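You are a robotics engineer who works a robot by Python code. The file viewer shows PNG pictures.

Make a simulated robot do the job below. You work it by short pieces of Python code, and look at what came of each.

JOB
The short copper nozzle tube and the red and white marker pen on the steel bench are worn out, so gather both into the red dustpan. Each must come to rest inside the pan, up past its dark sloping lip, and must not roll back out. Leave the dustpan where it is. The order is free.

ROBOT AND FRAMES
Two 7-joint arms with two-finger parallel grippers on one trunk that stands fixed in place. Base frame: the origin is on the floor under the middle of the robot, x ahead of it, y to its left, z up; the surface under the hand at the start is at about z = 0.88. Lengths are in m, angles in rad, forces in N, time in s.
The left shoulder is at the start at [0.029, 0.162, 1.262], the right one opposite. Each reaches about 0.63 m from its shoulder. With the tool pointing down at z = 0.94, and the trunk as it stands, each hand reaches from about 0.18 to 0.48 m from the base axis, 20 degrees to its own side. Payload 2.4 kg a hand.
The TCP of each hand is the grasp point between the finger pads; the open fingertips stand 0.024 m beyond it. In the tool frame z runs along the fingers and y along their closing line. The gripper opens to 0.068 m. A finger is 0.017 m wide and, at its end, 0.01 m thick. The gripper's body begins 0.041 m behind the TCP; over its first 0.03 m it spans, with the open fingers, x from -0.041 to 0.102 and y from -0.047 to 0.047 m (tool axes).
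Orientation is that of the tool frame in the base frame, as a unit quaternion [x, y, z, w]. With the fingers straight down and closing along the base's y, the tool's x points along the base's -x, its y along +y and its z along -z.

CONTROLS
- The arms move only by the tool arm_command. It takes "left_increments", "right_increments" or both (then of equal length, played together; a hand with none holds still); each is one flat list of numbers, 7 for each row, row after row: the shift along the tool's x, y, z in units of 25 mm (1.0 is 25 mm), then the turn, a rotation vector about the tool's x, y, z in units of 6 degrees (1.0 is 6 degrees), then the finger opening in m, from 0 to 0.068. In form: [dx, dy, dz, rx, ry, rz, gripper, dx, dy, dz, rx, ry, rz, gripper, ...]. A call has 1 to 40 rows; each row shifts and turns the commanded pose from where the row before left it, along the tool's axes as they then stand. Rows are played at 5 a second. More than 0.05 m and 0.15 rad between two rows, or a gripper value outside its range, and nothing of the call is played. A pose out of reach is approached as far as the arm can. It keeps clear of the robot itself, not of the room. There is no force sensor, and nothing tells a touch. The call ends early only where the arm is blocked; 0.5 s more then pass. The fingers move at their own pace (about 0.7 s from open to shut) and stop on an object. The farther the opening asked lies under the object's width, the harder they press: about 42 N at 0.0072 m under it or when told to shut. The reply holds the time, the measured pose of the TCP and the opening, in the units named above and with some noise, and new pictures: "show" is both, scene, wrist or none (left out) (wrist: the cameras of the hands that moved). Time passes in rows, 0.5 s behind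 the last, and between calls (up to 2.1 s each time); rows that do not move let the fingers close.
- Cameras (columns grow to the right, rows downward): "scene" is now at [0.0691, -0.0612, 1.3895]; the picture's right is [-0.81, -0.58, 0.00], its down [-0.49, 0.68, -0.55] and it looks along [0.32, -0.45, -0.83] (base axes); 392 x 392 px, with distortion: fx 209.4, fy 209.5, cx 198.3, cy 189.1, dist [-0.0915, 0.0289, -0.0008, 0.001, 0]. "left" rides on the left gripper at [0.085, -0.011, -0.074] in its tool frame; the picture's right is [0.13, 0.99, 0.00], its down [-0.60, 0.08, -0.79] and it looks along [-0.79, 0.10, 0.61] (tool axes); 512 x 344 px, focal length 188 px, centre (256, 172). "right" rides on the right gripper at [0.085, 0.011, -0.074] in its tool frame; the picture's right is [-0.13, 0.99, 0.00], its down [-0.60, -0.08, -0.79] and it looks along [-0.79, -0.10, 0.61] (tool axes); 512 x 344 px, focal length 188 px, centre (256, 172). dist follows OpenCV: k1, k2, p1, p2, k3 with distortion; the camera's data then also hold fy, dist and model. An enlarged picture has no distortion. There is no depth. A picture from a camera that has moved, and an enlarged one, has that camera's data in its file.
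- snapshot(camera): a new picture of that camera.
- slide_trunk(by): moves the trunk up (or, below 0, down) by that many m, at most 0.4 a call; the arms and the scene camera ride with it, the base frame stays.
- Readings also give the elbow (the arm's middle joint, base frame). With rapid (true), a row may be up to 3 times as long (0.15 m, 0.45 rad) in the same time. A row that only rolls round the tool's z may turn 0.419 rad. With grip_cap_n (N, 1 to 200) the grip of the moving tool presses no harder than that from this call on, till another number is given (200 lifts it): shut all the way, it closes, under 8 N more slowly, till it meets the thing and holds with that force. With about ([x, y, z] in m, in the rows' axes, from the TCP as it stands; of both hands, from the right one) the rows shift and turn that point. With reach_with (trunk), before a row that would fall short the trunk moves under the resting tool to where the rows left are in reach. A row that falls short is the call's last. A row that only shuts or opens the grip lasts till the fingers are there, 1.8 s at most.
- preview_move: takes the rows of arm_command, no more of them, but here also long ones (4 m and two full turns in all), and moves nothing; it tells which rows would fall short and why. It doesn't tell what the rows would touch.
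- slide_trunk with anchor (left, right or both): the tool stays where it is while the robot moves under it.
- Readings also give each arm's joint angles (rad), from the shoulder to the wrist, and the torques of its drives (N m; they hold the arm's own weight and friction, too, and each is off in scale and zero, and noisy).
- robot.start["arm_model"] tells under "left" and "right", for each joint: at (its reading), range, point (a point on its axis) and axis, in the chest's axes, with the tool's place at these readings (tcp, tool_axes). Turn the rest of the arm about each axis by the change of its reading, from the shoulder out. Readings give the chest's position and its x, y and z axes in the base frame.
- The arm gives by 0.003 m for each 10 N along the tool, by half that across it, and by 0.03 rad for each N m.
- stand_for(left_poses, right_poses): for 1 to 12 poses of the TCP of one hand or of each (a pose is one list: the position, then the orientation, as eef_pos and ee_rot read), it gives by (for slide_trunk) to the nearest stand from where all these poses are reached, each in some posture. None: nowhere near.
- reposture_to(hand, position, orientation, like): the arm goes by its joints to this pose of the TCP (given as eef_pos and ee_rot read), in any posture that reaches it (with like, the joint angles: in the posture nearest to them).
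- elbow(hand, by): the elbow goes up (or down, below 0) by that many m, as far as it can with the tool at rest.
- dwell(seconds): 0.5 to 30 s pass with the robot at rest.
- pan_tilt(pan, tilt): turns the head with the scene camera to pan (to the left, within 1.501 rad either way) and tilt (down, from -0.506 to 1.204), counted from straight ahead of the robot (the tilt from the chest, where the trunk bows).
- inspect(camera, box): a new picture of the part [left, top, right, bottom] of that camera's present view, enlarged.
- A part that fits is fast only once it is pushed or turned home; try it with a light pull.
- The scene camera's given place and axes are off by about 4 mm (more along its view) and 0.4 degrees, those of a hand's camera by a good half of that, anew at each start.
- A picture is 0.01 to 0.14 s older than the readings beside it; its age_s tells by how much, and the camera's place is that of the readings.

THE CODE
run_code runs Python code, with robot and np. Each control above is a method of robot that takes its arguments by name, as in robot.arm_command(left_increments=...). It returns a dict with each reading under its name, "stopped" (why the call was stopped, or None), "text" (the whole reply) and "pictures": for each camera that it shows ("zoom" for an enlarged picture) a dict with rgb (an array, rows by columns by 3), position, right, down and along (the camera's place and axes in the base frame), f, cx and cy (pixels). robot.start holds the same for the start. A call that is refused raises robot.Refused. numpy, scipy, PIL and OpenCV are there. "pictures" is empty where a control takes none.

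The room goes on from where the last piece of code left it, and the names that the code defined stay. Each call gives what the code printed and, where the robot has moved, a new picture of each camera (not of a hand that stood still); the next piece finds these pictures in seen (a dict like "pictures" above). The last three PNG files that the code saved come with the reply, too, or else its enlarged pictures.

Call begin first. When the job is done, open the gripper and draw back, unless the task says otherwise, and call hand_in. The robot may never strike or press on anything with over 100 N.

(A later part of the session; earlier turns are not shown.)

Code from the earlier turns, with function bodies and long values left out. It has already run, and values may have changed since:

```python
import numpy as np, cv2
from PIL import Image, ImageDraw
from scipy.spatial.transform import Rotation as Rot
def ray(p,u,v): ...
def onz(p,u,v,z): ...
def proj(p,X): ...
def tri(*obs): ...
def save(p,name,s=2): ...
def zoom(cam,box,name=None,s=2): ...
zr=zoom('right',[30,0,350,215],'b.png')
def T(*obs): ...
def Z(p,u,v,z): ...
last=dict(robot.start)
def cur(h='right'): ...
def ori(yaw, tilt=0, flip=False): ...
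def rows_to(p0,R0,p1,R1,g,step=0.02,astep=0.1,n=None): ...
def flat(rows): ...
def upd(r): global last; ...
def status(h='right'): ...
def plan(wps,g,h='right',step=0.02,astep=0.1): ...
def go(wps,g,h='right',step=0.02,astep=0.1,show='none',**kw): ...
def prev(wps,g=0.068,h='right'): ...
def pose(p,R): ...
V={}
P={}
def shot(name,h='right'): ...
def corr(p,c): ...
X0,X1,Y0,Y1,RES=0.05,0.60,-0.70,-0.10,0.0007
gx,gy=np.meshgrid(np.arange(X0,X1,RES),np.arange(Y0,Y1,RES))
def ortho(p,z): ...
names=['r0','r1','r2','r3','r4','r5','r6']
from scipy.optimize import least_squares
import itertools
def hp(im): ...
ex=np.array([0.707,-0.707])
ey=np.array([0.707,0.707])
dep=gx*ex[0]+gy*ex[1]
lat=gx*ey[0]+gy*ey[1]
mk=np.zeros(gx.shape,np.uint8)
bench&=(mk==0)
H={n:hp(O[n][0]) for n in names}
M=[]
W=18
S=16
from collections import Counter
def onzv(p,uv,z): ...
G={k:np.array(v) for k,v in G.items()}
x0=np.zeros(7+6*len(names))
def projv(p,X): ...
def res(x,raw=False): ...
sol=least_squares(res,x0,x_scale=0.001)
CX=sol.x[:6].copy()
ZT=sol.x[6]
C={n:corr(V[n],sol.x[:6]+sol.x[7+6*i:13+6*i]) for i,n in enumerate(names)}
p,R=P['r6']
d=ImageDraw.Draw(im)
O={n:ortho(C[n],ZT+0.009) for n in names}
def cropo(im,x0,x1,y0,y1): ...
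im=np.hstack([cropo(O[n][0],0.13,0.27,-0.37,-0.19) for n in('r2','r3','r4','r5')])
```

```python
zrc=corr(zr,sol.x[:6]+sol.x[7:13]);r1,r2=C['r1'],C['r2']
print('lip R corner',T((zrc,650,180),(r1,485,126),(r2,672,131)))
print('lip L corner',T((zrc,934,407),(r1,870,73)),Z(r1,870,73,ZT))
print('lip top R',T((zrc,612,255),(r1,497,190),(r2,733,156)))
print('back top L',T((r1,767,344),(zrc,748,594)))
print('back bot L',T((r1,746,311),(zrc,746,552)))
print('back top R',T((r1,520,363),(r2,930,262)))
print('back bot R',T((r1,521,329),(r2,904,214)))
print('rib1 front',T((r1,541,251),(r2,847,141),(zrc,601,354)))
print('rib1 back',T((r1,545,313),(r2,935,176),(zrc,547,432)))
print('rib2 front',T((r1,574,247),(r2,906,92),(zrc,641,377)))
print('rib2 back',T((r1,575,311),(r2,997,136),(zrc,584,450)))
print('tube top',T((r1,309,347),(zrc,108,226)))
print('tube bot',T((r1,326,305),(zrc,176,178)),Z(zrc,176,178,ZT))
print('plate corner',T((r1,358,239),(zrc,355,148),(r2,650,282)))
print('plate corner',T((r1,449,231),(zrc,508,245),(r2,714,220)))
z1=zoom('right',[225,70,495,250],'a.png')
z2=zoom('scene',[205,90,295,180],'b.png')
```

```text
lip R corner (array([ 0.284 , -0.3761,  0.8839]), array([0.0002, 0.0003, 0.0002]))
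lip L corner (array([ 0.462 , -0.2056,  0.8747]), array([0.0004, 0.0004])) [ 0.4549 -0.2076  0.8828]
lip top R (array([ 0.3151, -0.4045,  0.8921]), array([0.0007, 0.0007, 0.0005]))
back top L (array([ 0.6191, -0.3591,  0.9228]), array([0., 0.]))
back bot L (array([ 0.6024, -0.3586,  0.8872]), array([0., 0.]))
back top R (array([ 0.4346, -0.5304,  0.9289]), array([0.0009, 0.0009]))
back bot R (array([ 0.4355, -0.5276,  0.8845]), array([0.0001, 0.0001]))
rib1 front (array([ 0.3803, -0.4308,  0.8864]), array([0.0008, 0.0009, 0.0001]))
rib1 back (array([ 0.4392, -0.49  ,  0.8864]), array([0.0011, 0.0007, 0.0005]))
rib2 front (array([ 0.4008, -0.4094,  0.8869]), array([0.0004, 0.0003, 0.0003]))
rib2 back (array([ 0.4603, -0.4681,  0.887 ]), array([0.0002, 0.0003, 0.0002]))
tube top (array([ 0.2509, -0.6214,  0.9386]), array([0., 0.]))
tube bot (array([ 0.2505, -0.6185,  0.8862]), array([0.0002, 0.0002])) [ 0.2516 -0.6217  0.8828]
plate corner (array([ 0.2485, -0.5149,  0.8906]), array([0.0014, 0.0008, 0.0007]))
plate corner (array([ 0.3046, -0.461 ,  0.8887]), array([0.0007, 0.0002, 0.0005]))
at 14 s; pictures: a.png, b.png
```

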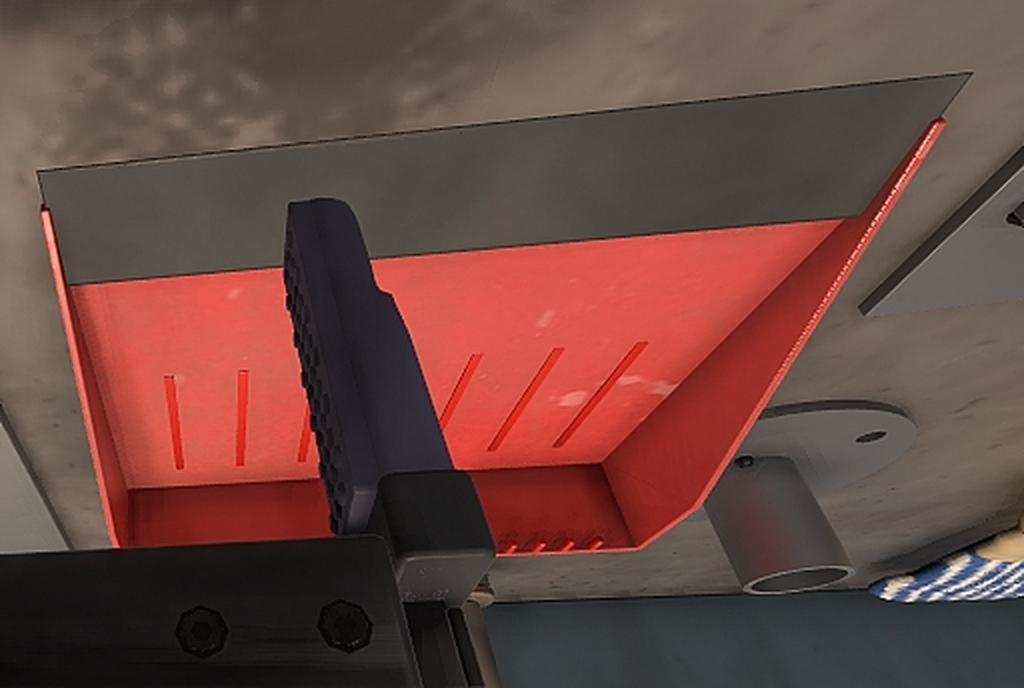

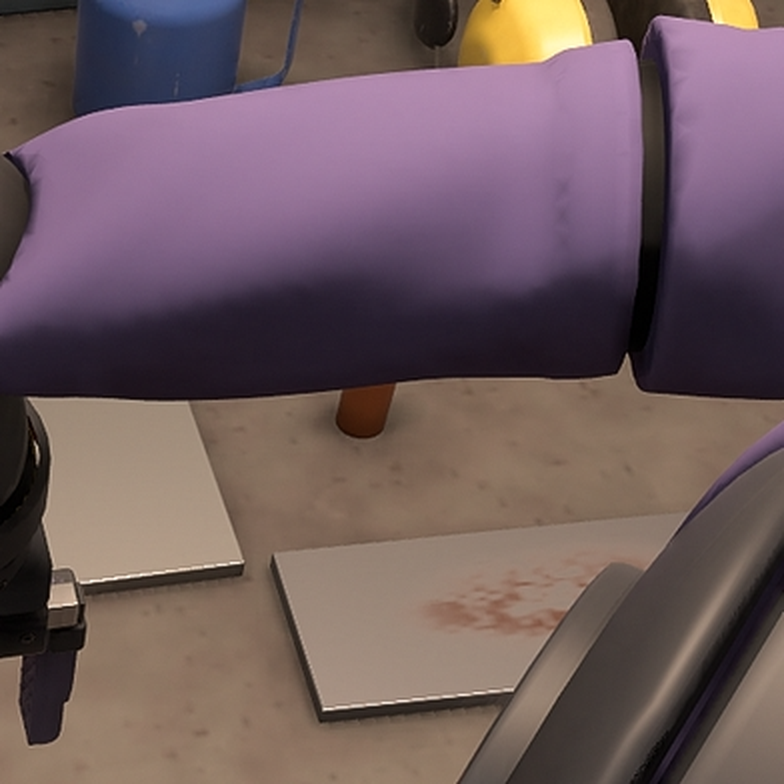

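```python
PO=np.array([0.3695,-0.2918,0]);PX=np.array([0.703,-0.711,0]);PY=np.array([0.711,0.703,0])
def pan(d,l,z): return PO+d*PX+l*PY+np.array([0,0,z])
Rm=ori(-109.2,15);Gm=np.array([0.1996,-0.277,0.9095])
for l in(0.015,0.045,-0.015): print(l,robot.stand_for(right_poses=[pose(pan(0.123,l,0.913),ori(-45.3,15)),pose(pan(0.123,l,0.97),ori(-45.3,15))])['text'])
wps=[(Gm+[0,0,0.075],Rm),(Gm+[0,0,0.035],Rm)]
r=prev(wps+[(Gm,Rm)])
if 'every row' in r['text']:
    go(wps,0.045);shot('m1')
    def mark(cam,pts,name,s=3,crop=None):
        im=Image.fromarray(np.asarray(cam['rgb']));im=im.resize((im.width*s,im.height*s),Image.LANCZOS);d=ImageDraw.Draw(im)
        for X in pts:
            u,v=(proj(cam,X)+0.5)*s;d.ellipse([u-3,v-3,u+3,v+3],fill='lime')
        if crop: im=im.crop([c*s for c in crop])
        im.save(name)
    p,R=cur()
    mark(corr(V['m1'],CX),[[p[0]+t*R.apply([1,0,0])[0],p[1]+t*R.apply([1,0,0])[1],0.8915] for t in np.arange(-0.08,0.07,0.01)],'a.png',crop=(100,0,400,230))
```

```text
0.015 by: -0.2
0.045 by: -0.2
-0.015 by: -0.2
11 every row is in reach
t 18.3 stopped None pos [ 0.1992 -0.2768  0.9448] z [-0.0751 -0.2434 -0.967 ] x [ 0.3179  0.9133 -0.2545] w 0.0452
  q [-0.091, 1.119, -0.417, 2.239, 0.75, -1.689, 2.679] tau [3.16, 4.09, 2.33, 1.9, -0.03, -0.22, 0.0] elbow [0.0373, -0.3758, 1.1475] chest [0.0123, -0.0019, 1.264]
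at 19 s; pictures: scene, right, a.png
```

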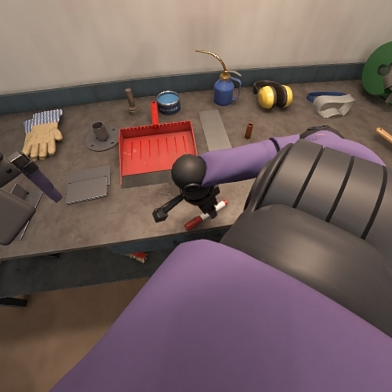

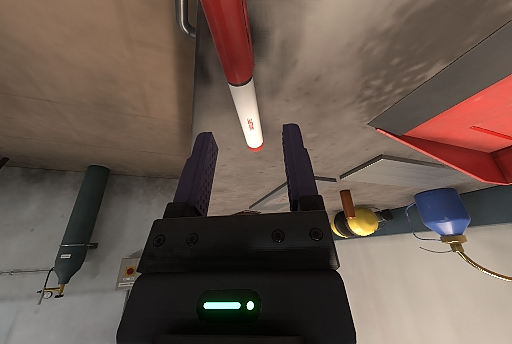

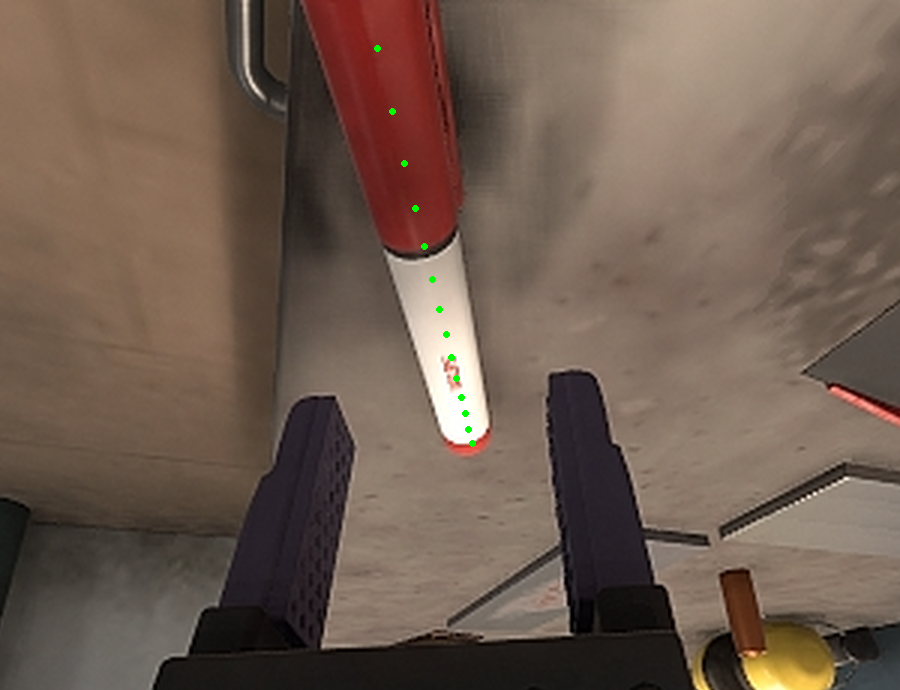

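```python
go([(Gm+[0,0,0.008],Rm)],0.045,step=0.008)
go([(Gm,Rm)],0.045,step=0.004);shot('m2')
save(V['m2'],'a.png')
```

```text
t 20.0 stopped None pos [ 0.1993 -0.2777  0.9174] z [-0.0855 -0.2457 -0.9656] x [ 0.3163  0.9123 -0.2601] w 0.0452
  q [-0.084, 1.052, -0.476, 2.138, 0.675, -1.641, 2.639] tau [2.37, 4.71, 2.44, 2.04, -0.02, -0.09, 0.0] elbow [0.0344, -0.3635, 1.1323] chest [0.0122, -0.0018, 1.264]
t 20.8 stopped None pos [ 0.2001 -0.2758  0.9094] z [-0.0887 -0.2422 -0.9662] x [ 0.3229  0.9106 -0.2579] w 0.0452
  q [-0.073, 1.023, -0.494, 2.103, 0.651, -1.632, 2.632] tau [2.4, 3.99, 2.14, 2.21, -0.13, -0.15, 0.07] elbow [0.0364, -0.3606, 1.1263] chest [0.0123, -0.0018, 1.264]
at 21 s; pictures: scene, right, a.png
```

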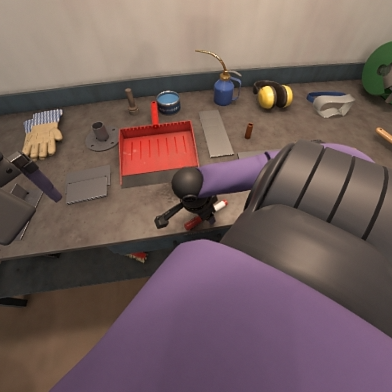

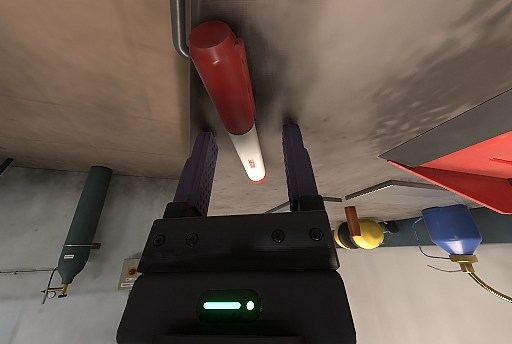

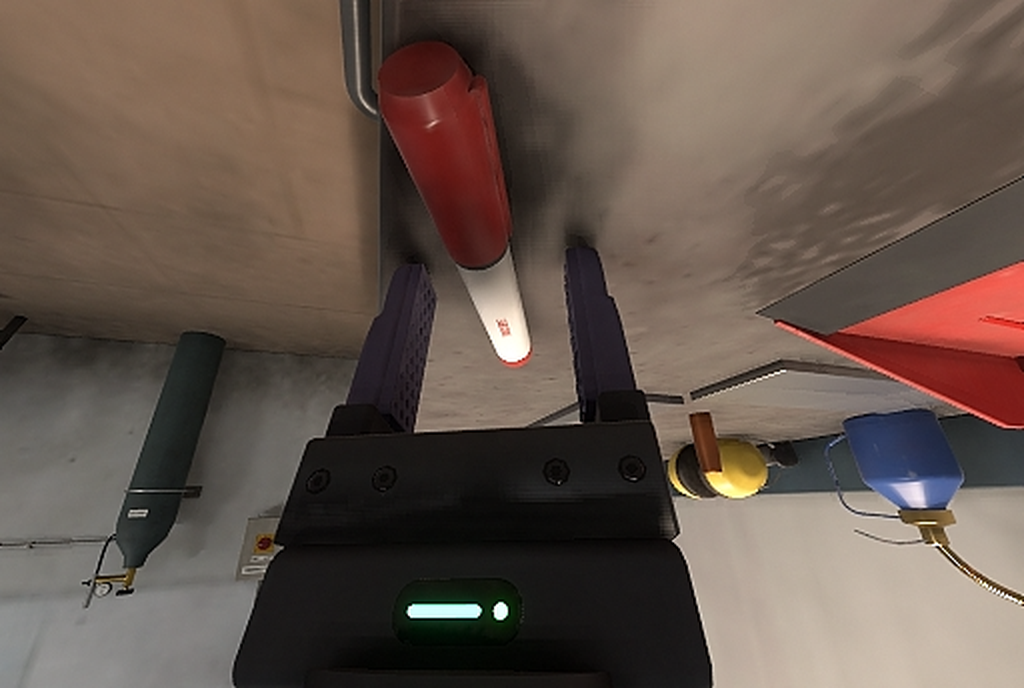

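```python
def grip(g,n=1,h='right',**kw):
    r=upd(robot.arm_command(**{h+'_increments':[0,0,0,0,0,0,g]*n},**kw));status(h);return r
grip(0.026,2)
grip(0.0,2,grip_cap_n=20)
shot('m3')
print(last['right_width'])
if 0.011<last['right_width']<0.022:
    p,R=cur();go([(p+[0,0,0.03],None)],0.0,step=0.008);shot('m4')
    Image.fromarray(np.hstack([V['m3']['rgb'],V['m4']['rgb']])).save('a.png')
```

```text
t 22.0 stopped None pos [ 0.199  -0.2769  0.9108] z [-0.0914 -0.2417 -0.966 ] x [ 0.3225  0.9106 -0.2584] w 0.0259
  q [-0.077, 1.026, -0.49, 2.103, 0.654, -1.628, 2.632] tau [2.87, 3.94, 2.23, 2.27, -0.09, -0.18, 0.03] elbow [0.0369, -0.3599, 1.1246] chest [0.0122, -0.0018, 1.264]
t 24.0 stopped None pos [ 0.1993 -0.2766  0.9108] z [-0.0942 -0.2413 -0.9659] x [ 0.3221  0.9106 -0.2589] w 0.0156
  q [-0.073, 1.023, -0.49, 2.1, 0.658, -1.634, 2.628] tau [3.26, 3.86, 2.27, 2.09, -0.07, -0.23, 0.01] elbow [0.0348, -0.358, 1.1246] chest [0.0122, -0.0018, 1.264]
0.0156
t 25.7 stopped None pos [ 0.2    -0.2758  0.9389] z [-0.0942 -0.2413 -0.9659] x [ 0.3221  0.9106 -0.2589] w 0.0156
  q [-0.075, 1.08, -0.428, 2.206, 0.738, -1.709, 2.662] tau [2.5, 4.83, 2.52, 1.88, -0.1, -0.1, 0.0] elbow [0.0394, -0.3675, 1.1395] chest [0.0123, -0.0018, 1.264]
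at 26 s; pictures: scene, right, a.png
```

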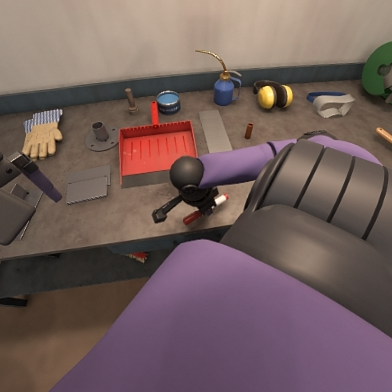

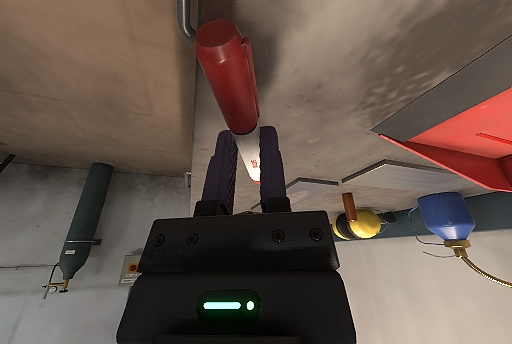

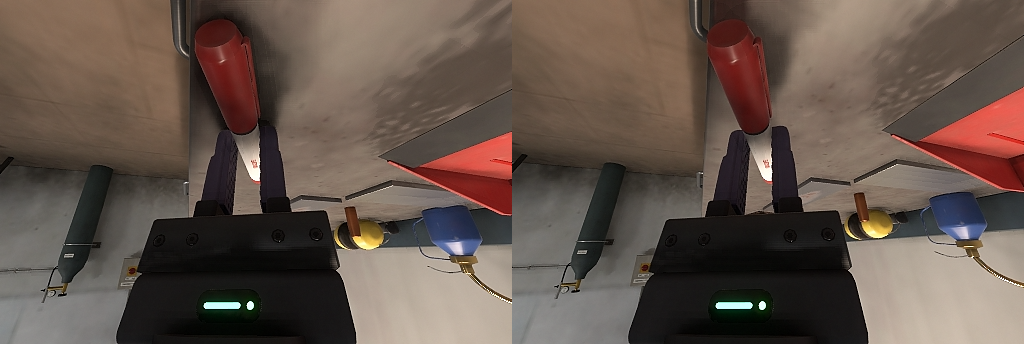

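```python
Rp=ori(-45.3,15)
p,R=cur()
wps=[(p+[0.01,0,0.05],None),(pan(0.0,0.0,1.0),Rp)]
r=prev(wps,0.0)
if 'every row' in r['text']:
    go(wps,0.0,step=0.015,astep=0.08)
    r=upd(robot.slide_trunk(by=-0.08,anchor='right'));print(r['text'])
```

```text
11 every row is in reach
t 30.5 stopped None pos [ 0.3687 -0.2909  1.0011] z [ 0.1906 -0.1867 -0.9638] x [-0.6786  0.6844 -0.2667] w 0.0156
  q [0.611, 0.951, -0.63, 1.765, 0.813, -1.62, 1.286] tau [6.77, 3.27, 3.01, 1.65, -0.2, -0.02, 0.04] elbow [0.1297, -0.3459, 1.151] chest [0.0136, -0.0021, 1.2648]
time: 32.3
left_eef_pos: [0.2769, -0.0248, 1.1364]
left_ee_rot: [0.0, 1.0, 0.001, -0.001]
left_width: 0.068
left_joint angles: [1.691, 0.161, -1.112, 1.829, 1.754, -2.005, 1.721]
left_joint torques: [6.75, -0.47, 3.22, -0.13, -0.07, 0.12, 0.04]
left_elbow: [0.2776, 0.1766, 1.2105]
right_eef_pos: [0.3685, -0.2917, 1.0028]
right_ee_rot: [0.381, 0.915, -0.05, 0.125]
right_width: 0.0156
right_joint angles: [0.81, 1.016, -0.564, 1.894, 0.974, -1.862, 1.311]
right_joint torques: [5.97, 3.38, 3.01, 1.16, -0.24, 0.13, 0.02]
right_elbow: [0.1445, -0.3585, 1.0939]
trunk travel left (down, up): [-0.395, 0.455]
chest position: [0.0223, -0.002, 1.182]
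chest axes: [[0.9976, 0.0001, -0.0696], [0.0, 1.0, 0.0019], [0.0696, -0.0019, 0.9976]]
head pan, tilt: [-0.946, 0.981]
at 32 s; pictures: scene, right, left
```

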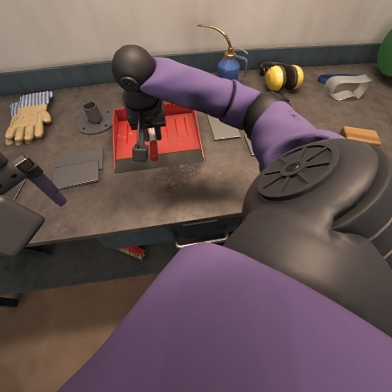

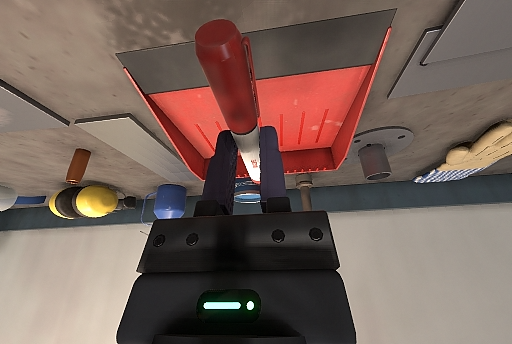

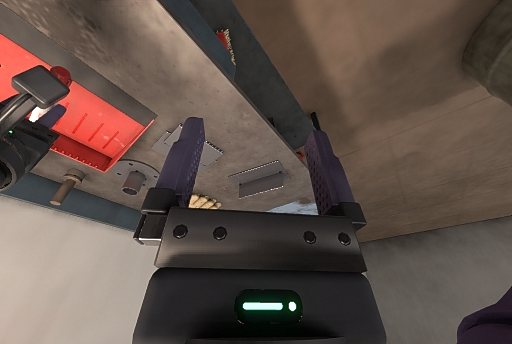

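```python
shot('m5')
for l in (0.015,-0.015):
    r=prev([(pan(0.08,l,0.97),Rp),(pan(0.123,l,0.95),Rp),(pan(0.123,l,0.914),Rp)],0.0)
```

```text
6 every row is in reach
6 every row is in reach
at 33 s; pictures: scene
```

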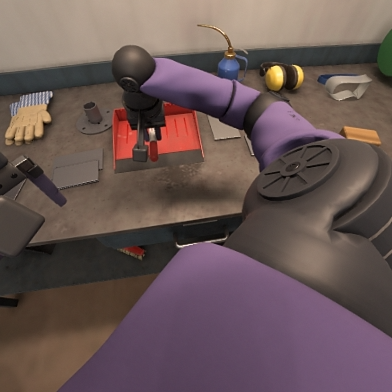

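```python
L=0.045
wps=[(pan(0.08,L,0.975),Rp),(pan(0.123,L,0.95),Rp)]
r=prev(wps+[(pan(0.125,L+0.005,0.908),Rp)],0.0)
if 'every row' not in r['text']:
    L=0.015;wps=[(pan(0.08,L,0.975),Rp),(pan(0.123,L,0.95),Rp)]
print(L)
go(wps[:1],0.0,step=0.015);shot('m6')
go(wps[1:],0.0,step=0.012);shot('m7')
pts=[pan(d,l,0.886) for d in(0.107,0.19) for l in np.arange(-0.09,0.1,0.03)]+[pan(0.214,l,0.886) for l in(-.118,.118)]+[pan(0.042,l,0.892) for l in np.arange(-0.118,0.12,0.059)]
for n,f in(('m5','a.png'),('m6','b.png'),('m7','c.png')): mark(corr(V[n],CX),pts,f,s=3,crop=(0,0,512,230))
```

```text
7 right hand would fall short: row 7 (row 7: the arm is stretched; short by 0.007 m and 0.0 rad; the last pose is in reach with the trunk moved by -0.05 m; with reach_with the robot looks for a place from which the rows are in reach)
0.015
t 34.6 stopped None pos [ 0.4362 -0.3369  0.9731] z [ 0.183  -0.1795 -0.9666] x [-0.6793  0.6876 -0.2563] w 0.0156
  q [0.983, 0.845, -0.651, 1.332, 0.836, -1.674, 0.976] tau [8.42, 2.53, 2.76, 1.76, -0.12, 0.05, -0.01] elbow [0.1835, -0.3303, 1.0923] chest [0.0227, -0.0021, 1.182]
t 37.2 stopped None pos [ 0.4663 -0.3693  0.9517] z [ 0.1793 -0.1885 -0.9656] x [-0.6807  0.6848 -0.2601] w 0.0156
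  q [1.112, 0.721, -0.696, 0.904, 0.766, -1.503, 0.756] tau [9.33, 2.04, 2.1, 1.94, -0.09, 0.21, -0.01] elbow [0.2123, -0.3054, 1.1053] chest [0.0215, -0.0029, 1.1817]
at 38 s; pictures: scene, right, a.png, b.png, c.png
```

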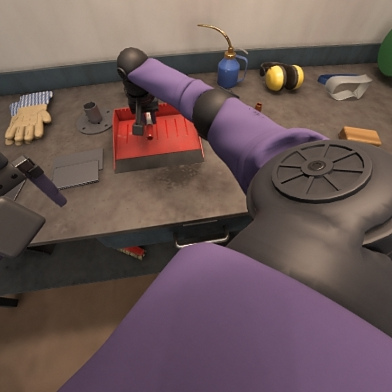

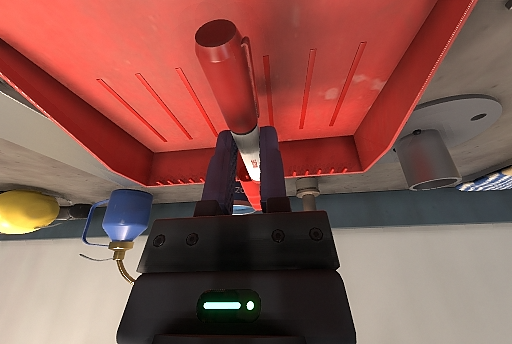

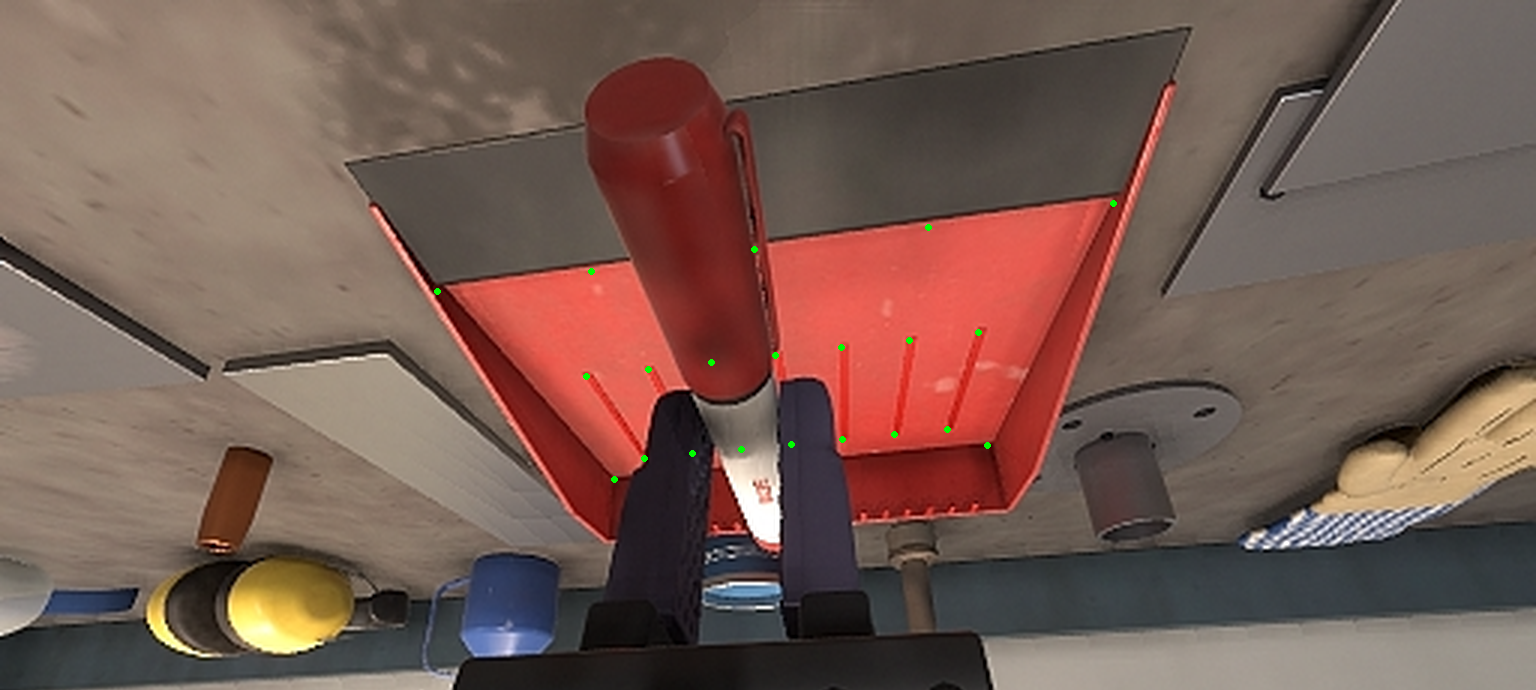

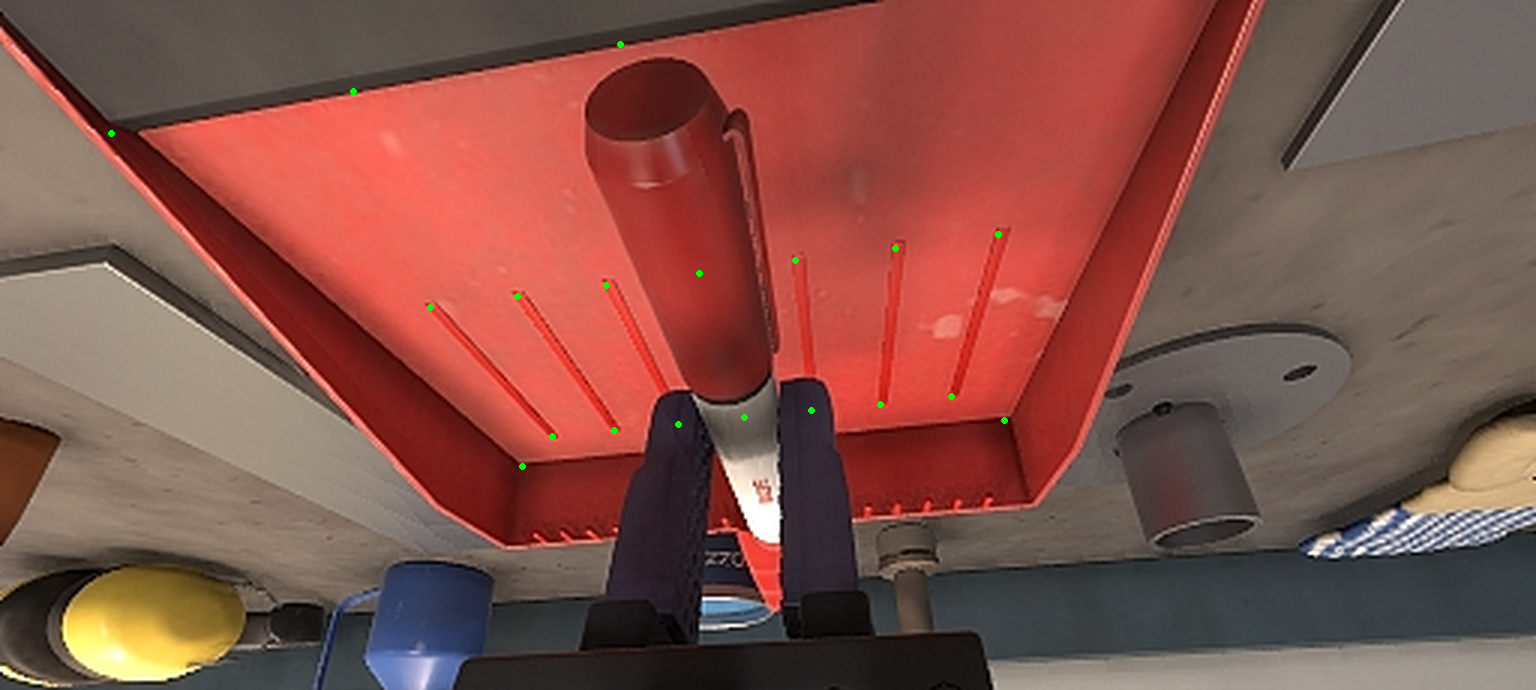

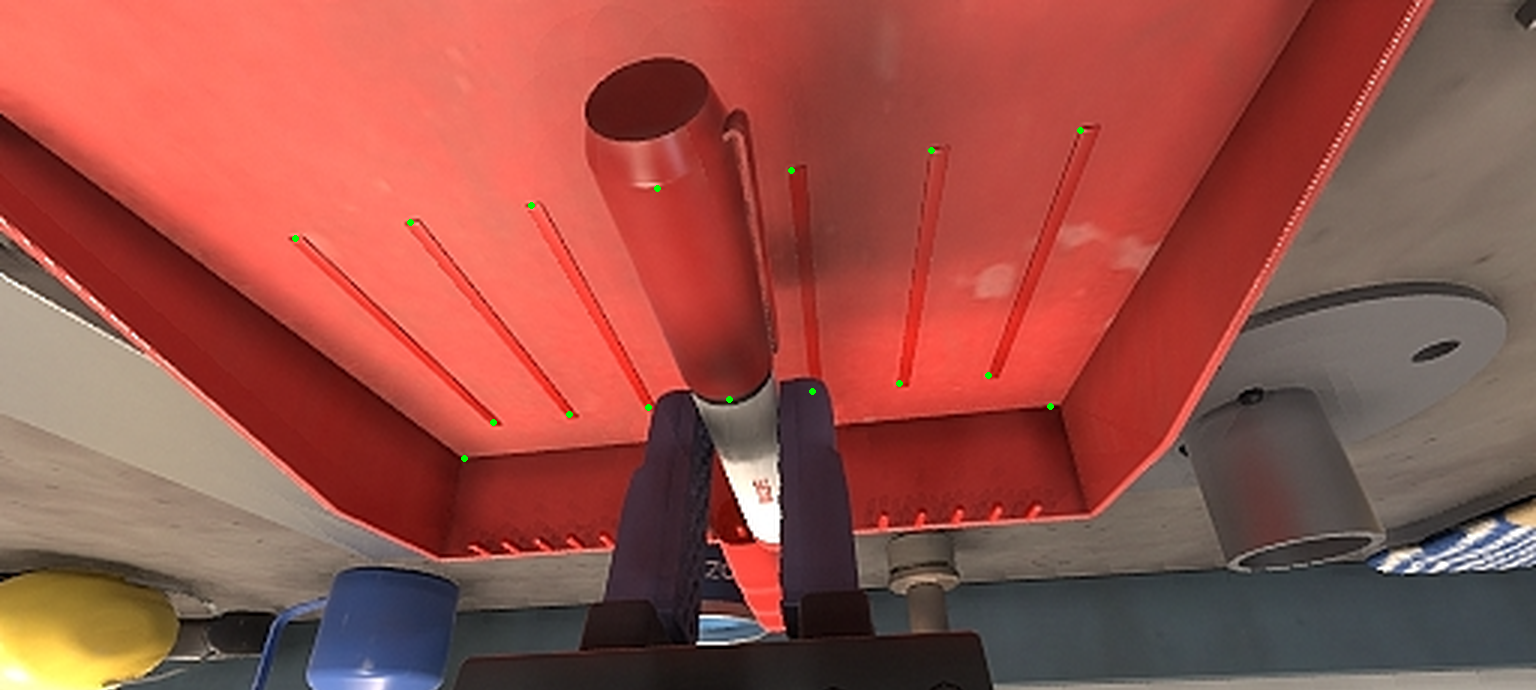

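```python
go([(pan(0.125,L,0.922),Rp)],0.0,step=0.008)
go([(pan(0.125,L,0.9145),Rp)],0.0,step=0.003);shot('m8');status()
save(V['m8'],'a.png')
```

```text
t 38.8 stopped None pos [ 0.4678 -0.3712  0.9228] z [ 0.1834 -0.1838 -0.9657] x [-0.6802  0.6855 -0.2597] w 0.0156
  q [1.084, 0.675, -0.696, 0.791, 0.752, -1.395, 0.719] tau [8.49, 2.4, 1.78, 2.49, -0.19, 0.15, 0.06] elbow [0.2154, -0.2988, 1.0965] chest [0.0217, -0.0028, 1.1817]
t 39.7 stopped None pos [ 0.4694 -0.3707  0.9132] z [ 0.1834 -0.1838 -0.9657] x [-0.6802  0.6855 -0.2597] w 0.0156
  q [1.079, 0.66, -0.7, 0.757, 0.747, -1.365, 0.714] tau [8.45, 2.65, 1.77, 2.43, -0.16, 0.1, 0.06] elbow [0.2163, -0.2955, 1.0922] chest [0.0217, -0.0028, 1.1817]
t 40.2 stopped None pos [ 0.4693 -0.3706  0.9133] z [ 0.1834 -0.1838 -0.9657] x [-0.6802  0.6855 -0.2597] w 0.0156
  q [1.079, 0.66, -0.7, 0.759, 0.747, -1.365, 0.714] tau [9.08, 2.38, 1.84, 2.21, -0.12, 0.13, 0.02] elbow [0.2162, -0.2956, 1.0928] chest [0.0217, -0.0028, 1.1817]
at 40 s; pictures: scene, right, a.png
```

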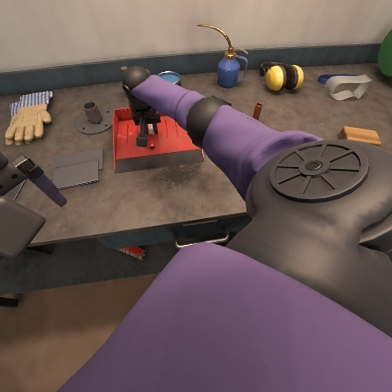

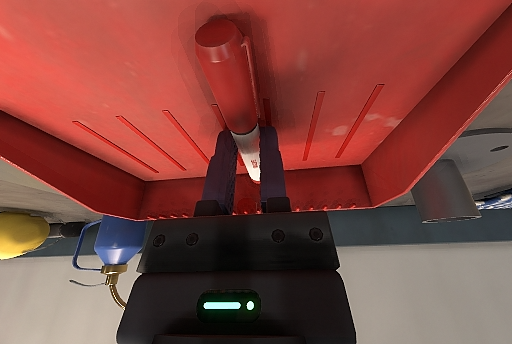

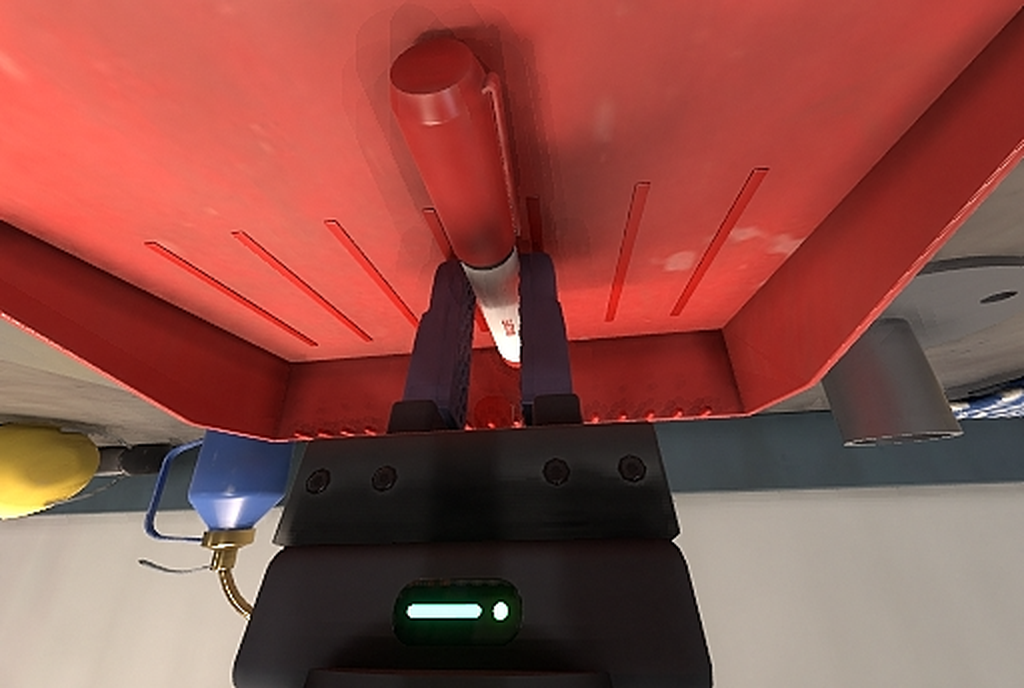

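```python
grip(0.022,2);grip(0.030,2);shot('m9')
p,R=cur();go([(p+[0,0,0.04],None)],0.030,step=0.008);shot('m10')
go([(pan(0.07,0.0,0.99),Rp)],0.045,step=0.015);shot('m11')
Image.fromarray(np.hstack([V['m9']['rgb'],V['m10']['rgb']])).save('a.png')
mark(corr(V['m11'],CX),pts,'b.png',s=3,crop=(0,0,512,230))
```

```text
t 41.0 stopped None pos [ 0.469  -0.3716  0.9134] z [ 0.1834 -0.1838 -0.9657] x [-0.6802  0.6855 -0.2597] w 0.0219
  q [1.079, 0.661, -0.698, 0.757, 0.749, -1.367, 0.71] tau [8.8, 2.32, 1.76, 2.22, -0.08, 0.12, 0.03] elbow [0.2156, -0.2958, 1.0932] chest [0.0216, -0.0028, 1.1817]
t 41.8 stopped None pos [ 0.4689 -0.369   0.9142] z [ 0.1824 -0.1813 -0.9664] x [-0.6806  0.686  -0.2571] w 0.0299
  q [1.077, 0.66, -0.698, 0.759, 0.749, -1.368, 0.712] tau [8.89, 2.47, 1.84, 2.17, -0.1, 0.13, 0.03] elbow [0.2163, -0.2972, 1.0941] chest [0.0216, -0.0028, 1.1817]
t 43.8 stopped None pos [ 0.4682 -0.3694  0.9532] z [ 0.1824 -0.1813 -0.9664] x [-0.6806  0.686  -0.2571] w 0.0299
  q [1.119, 0.71, -0.679, 0.881, 0.757, -1.503, 0.738] tau [9.2, 2.23, 2.02, 1.95, -0.09, 0.17, -0.01] elbow [0.2147, -0.3068, 1.1065] chest [0.0216, -0.0028, 1.1817]
t 46.3 stopped None pos [ 0.4186 -0.3404  0.9894] z [ 0.1844 -0.1863 -0.965 ] x [-0.6799  0.6849 -0.2622] w 0.045
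  q [0.93, 0.911, -0.585, 1.47, 0.862, -1.747, 1.005] tau [7.86, 2.84, 2.94, 1.62, -0.17, 0.09, 0.01] elbow [0.1696, -0.3423, 1.098] chest [0.0212, -0.0029, 1.1817]
at 47 s; pictures: scene, right, a.png, b.png
```

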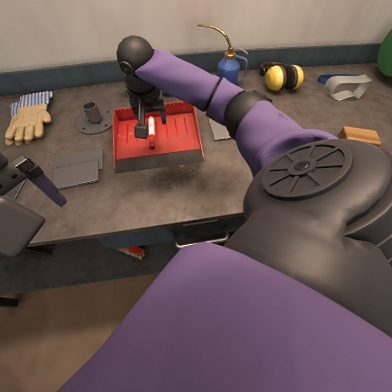

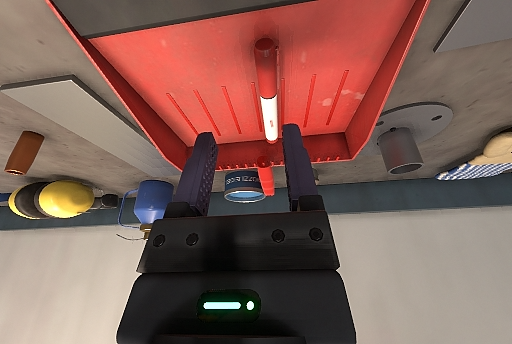

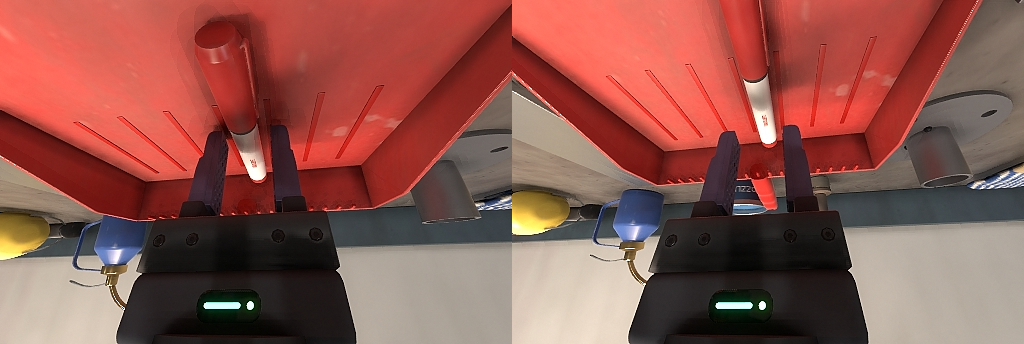

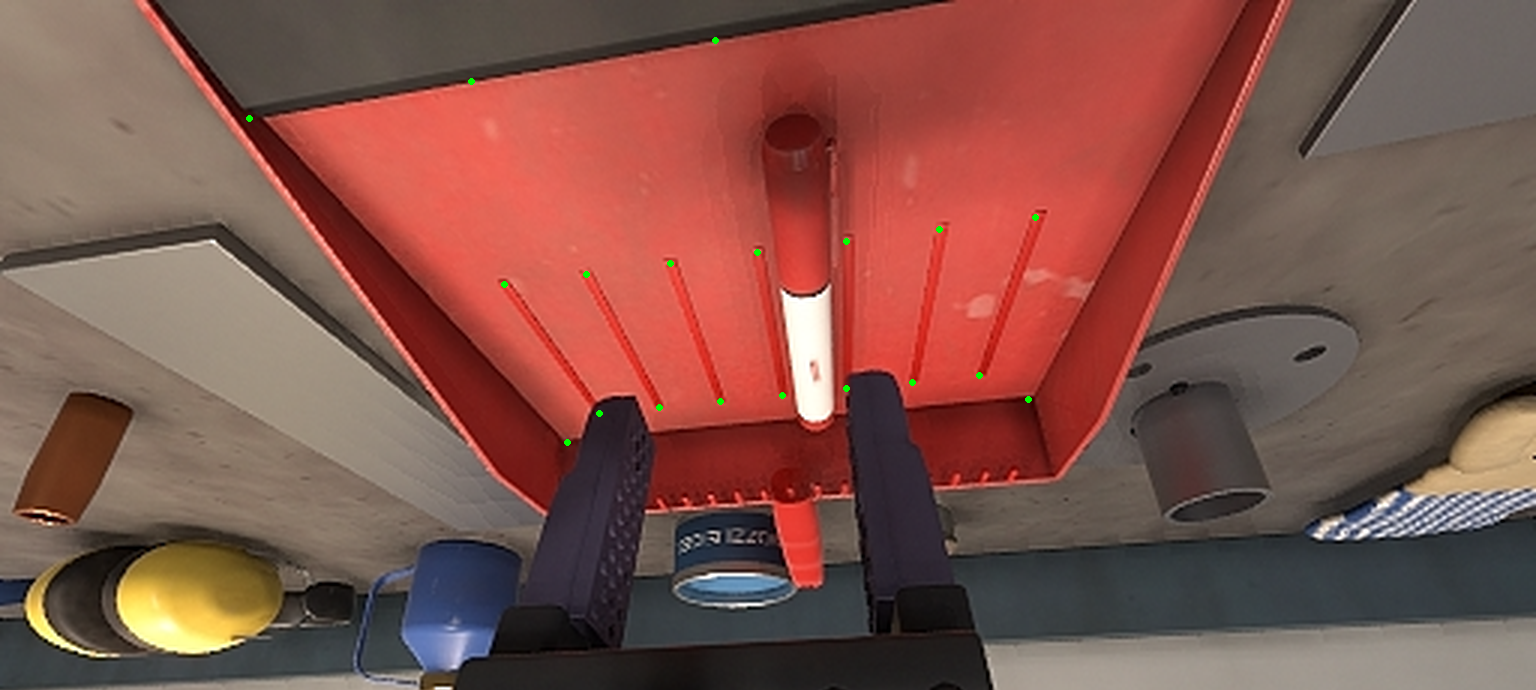

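```python
def T3(*obs):
    X,e=tri(*[(p,(u+.5)/3-.5,(v+.5)/3-.5) for p,u,v in obs]); return X,np.round(e,4)
m5=corr(V['m5'],CX);m11=corr(V['m11'],CX);m1=corr(V['m1'],CX)
def s3(u): return (u+.5)/3-.5
def s2(u): return (u+.5)/2-.5
print(tri((m5,s3(216),s3(545)),(m11,s3(47),s3(515)),(zrc,s2(108),s2(226)),(r1,s2(309),s2(347)),(m1,100+s3(751),s3(653))))
TB=np.array([0.251,-0.621,0.913])
YT=-64
Rg=ori(YT,67,True);zg=Rg.apply([0,0,1]);Gt=TB-0.017*zg
hd=np.array([np.cos(np.radians(YT)),np.sin(np.radians(YT)),0])
A=np.array([0.29,-0.45,1.02]);RA=ori(YT,20)
rz=lambda a:Rot.from_euler('z',a,degrees=True)
wps=[(A,RA),(A,RA*rz(-90)),(A,RA*rz(-180)),(Gt-0.06*hd+[0,0,0.06],Rg),(Gt-0.05*hd,Rg),(Gt,Rg)]
def prevlong(wps,g=0.068,h='right'):
    p,R=cur(h);rows=[]
    for Pn,Q in wps:
        rows+=rows_to(p,R,Pn,Q,g,0.08,0.35);p,R=np.array(Pn,float),Q
    r=robot.preview_move(**{h+'_increments':flat(rows)});print(len(rows),r['text']);return r
r=prevlong(wps);print([k for k in r])
```

```text
(array([ 0.2505, -0.6209,  0.9386]), [0.0007523325821360929, 0.0006128379175557255, 0.0004964749585600853, 0.0004701466830921385, 0.0006872646021521783])
18 every row is in reach
['stopped', 'text', 'every row is in reach', 'pictures']
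at 47 s; pictures: scene
```

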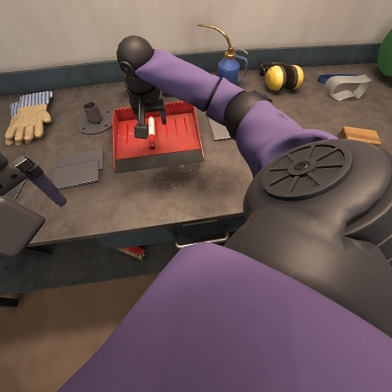

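```python
TB=np.array([0.2505,-0.6209,0.913]);Gt=TB-0.017*zg
go([(pan(0.03,-0.03,1.02),Rp),(A,RA)],0.06);shot('t1')
go([(A,RA*rz(-90))],0.06,astep=0.12)
go([(A,RA*rz(-180))],0.06,astep=0.12);shot('t2')
save(V['t1'],'a.png')
```

```text
t 49.5 stopped None pos [ 0.2901 -0.4506  1.0223] z [ 0.148  -0.3091 -0.9394] x [-0.4093  0.8456 -0.3427] w 0.0598
  q [0.412, 1.792, -0.545, 1.813, 1.377, -1.243, 1.346] tau [3.19, 6.62, 3.63, -0.55, -0.3, 0.01, 0.01] elbow [0.0423, -0.3992, 1.2269] chest [0.0207, -0.0026, 1.1849]
t 53.1 stopped None pos [ 0.2901 -0.4485  1.0176] z [ 0.1422 -0.305  -0.9417] x [-0.9016 -0.4327  0.004 ] w 0.0598
  q [0.337, 1.817, -0.506, 1.819, 1.398, -1.21, -0.208] tau [3.18, 7.3, 3.45, -0.27, -0.28, -0.03, 0.05] elbow [0.0452, -0.3982, 1.2312] chest [0.0209, -0.0026, 1.1849]
t 56.2 stopped None pos [ 0.2905 -0.4511  1.0207] z [ 0.1547 -0.3111 -0.9377] x [ 0.4184 -0.8392  0.3474] w 0.0598
  q [0.278, 1.862, -0.487, 1.819, 1.428, -1.148, -1.787] tau [4.08, 7.46, 3.12, -0.46, -0.29, 0.13, 0.01] elbow [0.0462, -0.3939, 1.2451] chest [0.0209, -0.0025, 1.1849]
at 57 s; pictures: scene, right, a.png
```

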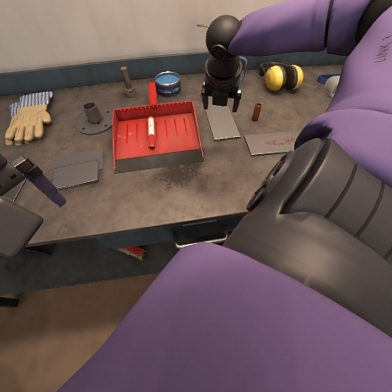

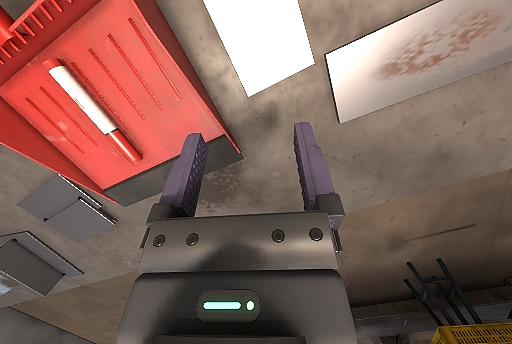

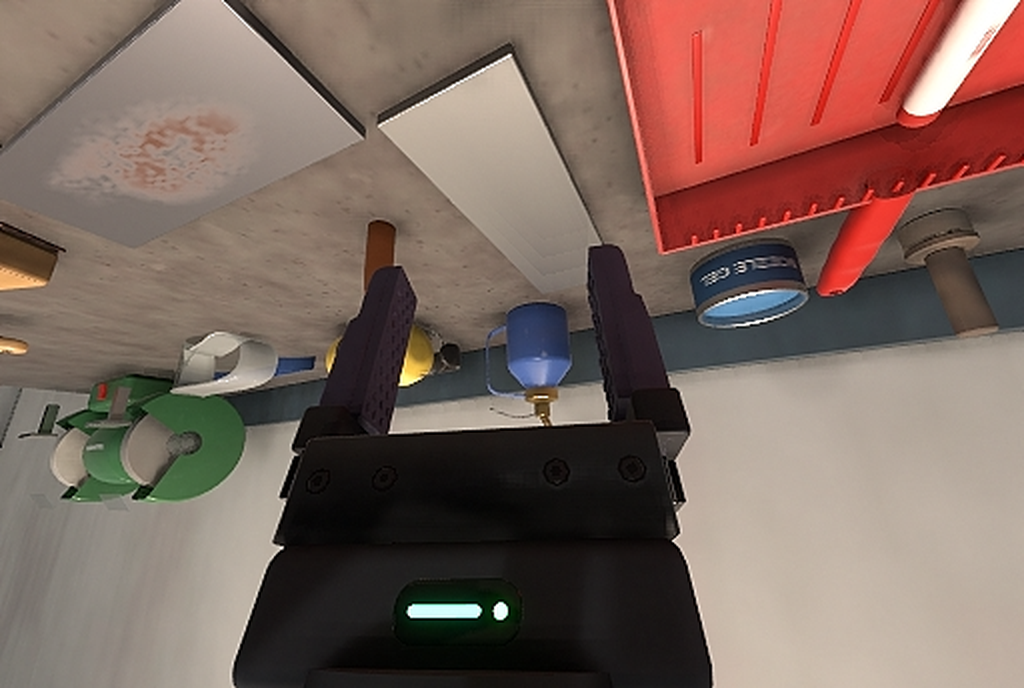

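```python
wps=[(Gt-0.07*hd+[0,0,0.07],Rg)]
r=prevlong(wps+[(Gt-0.05*hd,Rg),(Gt,Rg)])
if 'every row' in r['text']:
    go(wps,0.055,astep=0.08);shot('t3')
    mark(corr(V['t3'],CX),[[TB[0],TB[1],z] for z in (0.883,0.913,0.9386)],'a.png',s=2)
```

```text
5 every row is in reach
t 59.3 stopped None pos [ 0.2124 -0.5437  0.9897] z [ 0.4079 -0.823  -0.3953] x [ 0.1717 -0.356   0.9186] w 0.0549
  q [0.449, 1.941, -1.356, 2.009, -0.068, -1.061, -0.635] tau [1.2, 7.54, 1.93, -0.39, -0.39, -0.55, 0.05] elbow [0.0174, -0.3954, 1.2427] chest [0.0203, -0.0028, 1.1849]
at 60 s; pictures: scene, right, a.png
```

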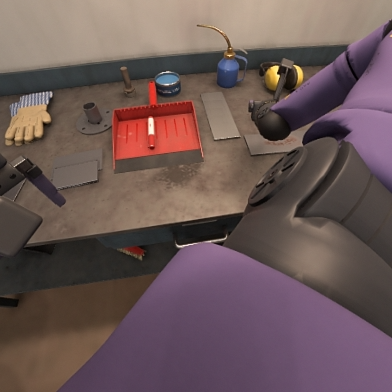

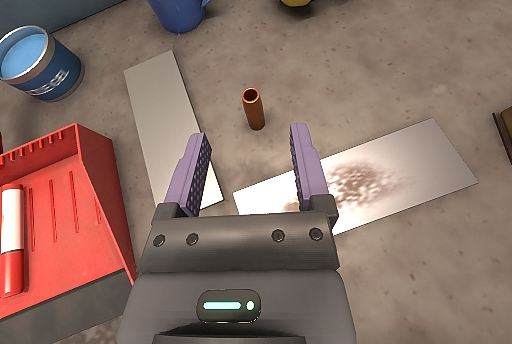

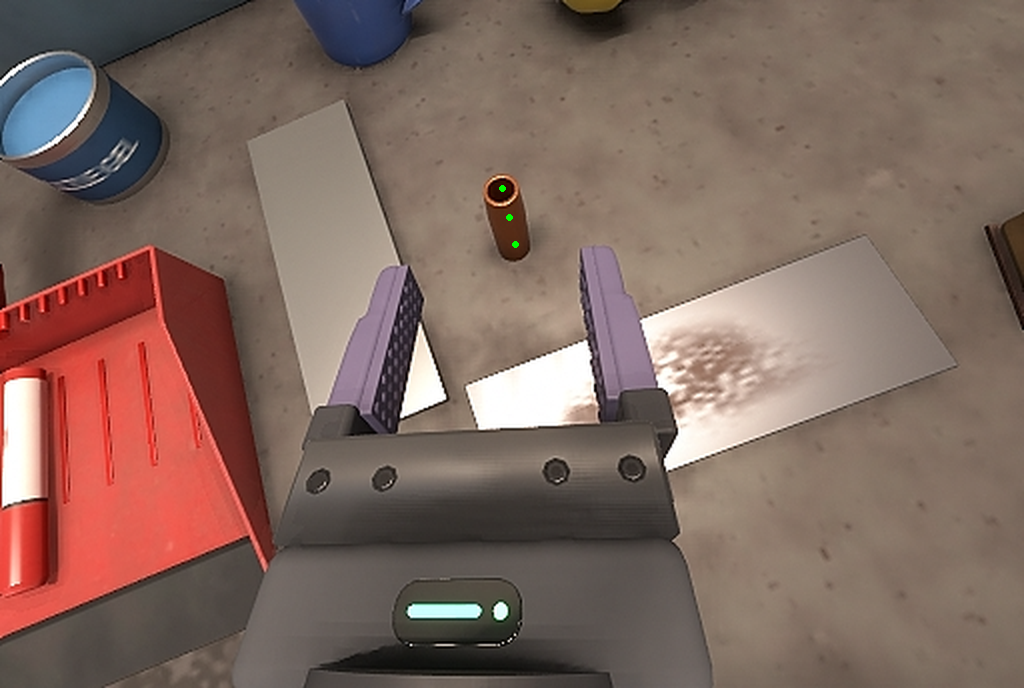

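```python
Rg=ori(YT,65,True);zg=Rg.apply([0,0,1]);TB=np.array([0.2503,-0.6207,0.915]);Gt=TB-0.016*zg
go([(Gt-0.04*zg+[0,0,0.01],Rg)],0.05,step=0.012)
go([(Gt-0.03*zg,Rg)],0.05,step=0.006);shot('t4')
p,R=cur();print('tube in tool',R.inv().apply(TB-p))
mark(corr(V['t4'],CX),[[TB[0],TB[1],z] for z in (0.883,0.915,0.9386)],'a.png',s=4,crop=(150,40,360,230))
```

```text
t 61.1 stopped None pos [ 0.228  -0.5757  0.9475] z [ 0.401  -0.8157 -0.4168] x [ 0.1861 -0.373   0.909 ] w 0.0498
  q [0.428, 1.752, -1.342, 1.712, -0.089, -0.932, -0.644] tau [1.84, 7.8, 2.25, -0.44, -0.35, -0.7, 0.06] elbow [0.0329, -0.4019, 1.1994] chest [0.0206, -0.003, 1.1849]
t 61.9 stopped None pos [ 0.2326 -0.5831  0.935 ] z [ 0.3925 -0.8145 -0.4273] x [ 0.1821 -0.3865  0.9041] w 0.0498
  q [0.426, 1.695, -1.335, 1.62, -0.086, -0.89, -0.649] tau [2.48, 8.28, 2.14, -0.68, -0.28, -0.65, -0.01] elbow [0.0424, -0.3997, 1.1886] chest [0.0206, -0.003, 1.1849]
tube in tool [-0.0002  0.      0.0479]
at 62 s; pictures: scene, right, a.png
```

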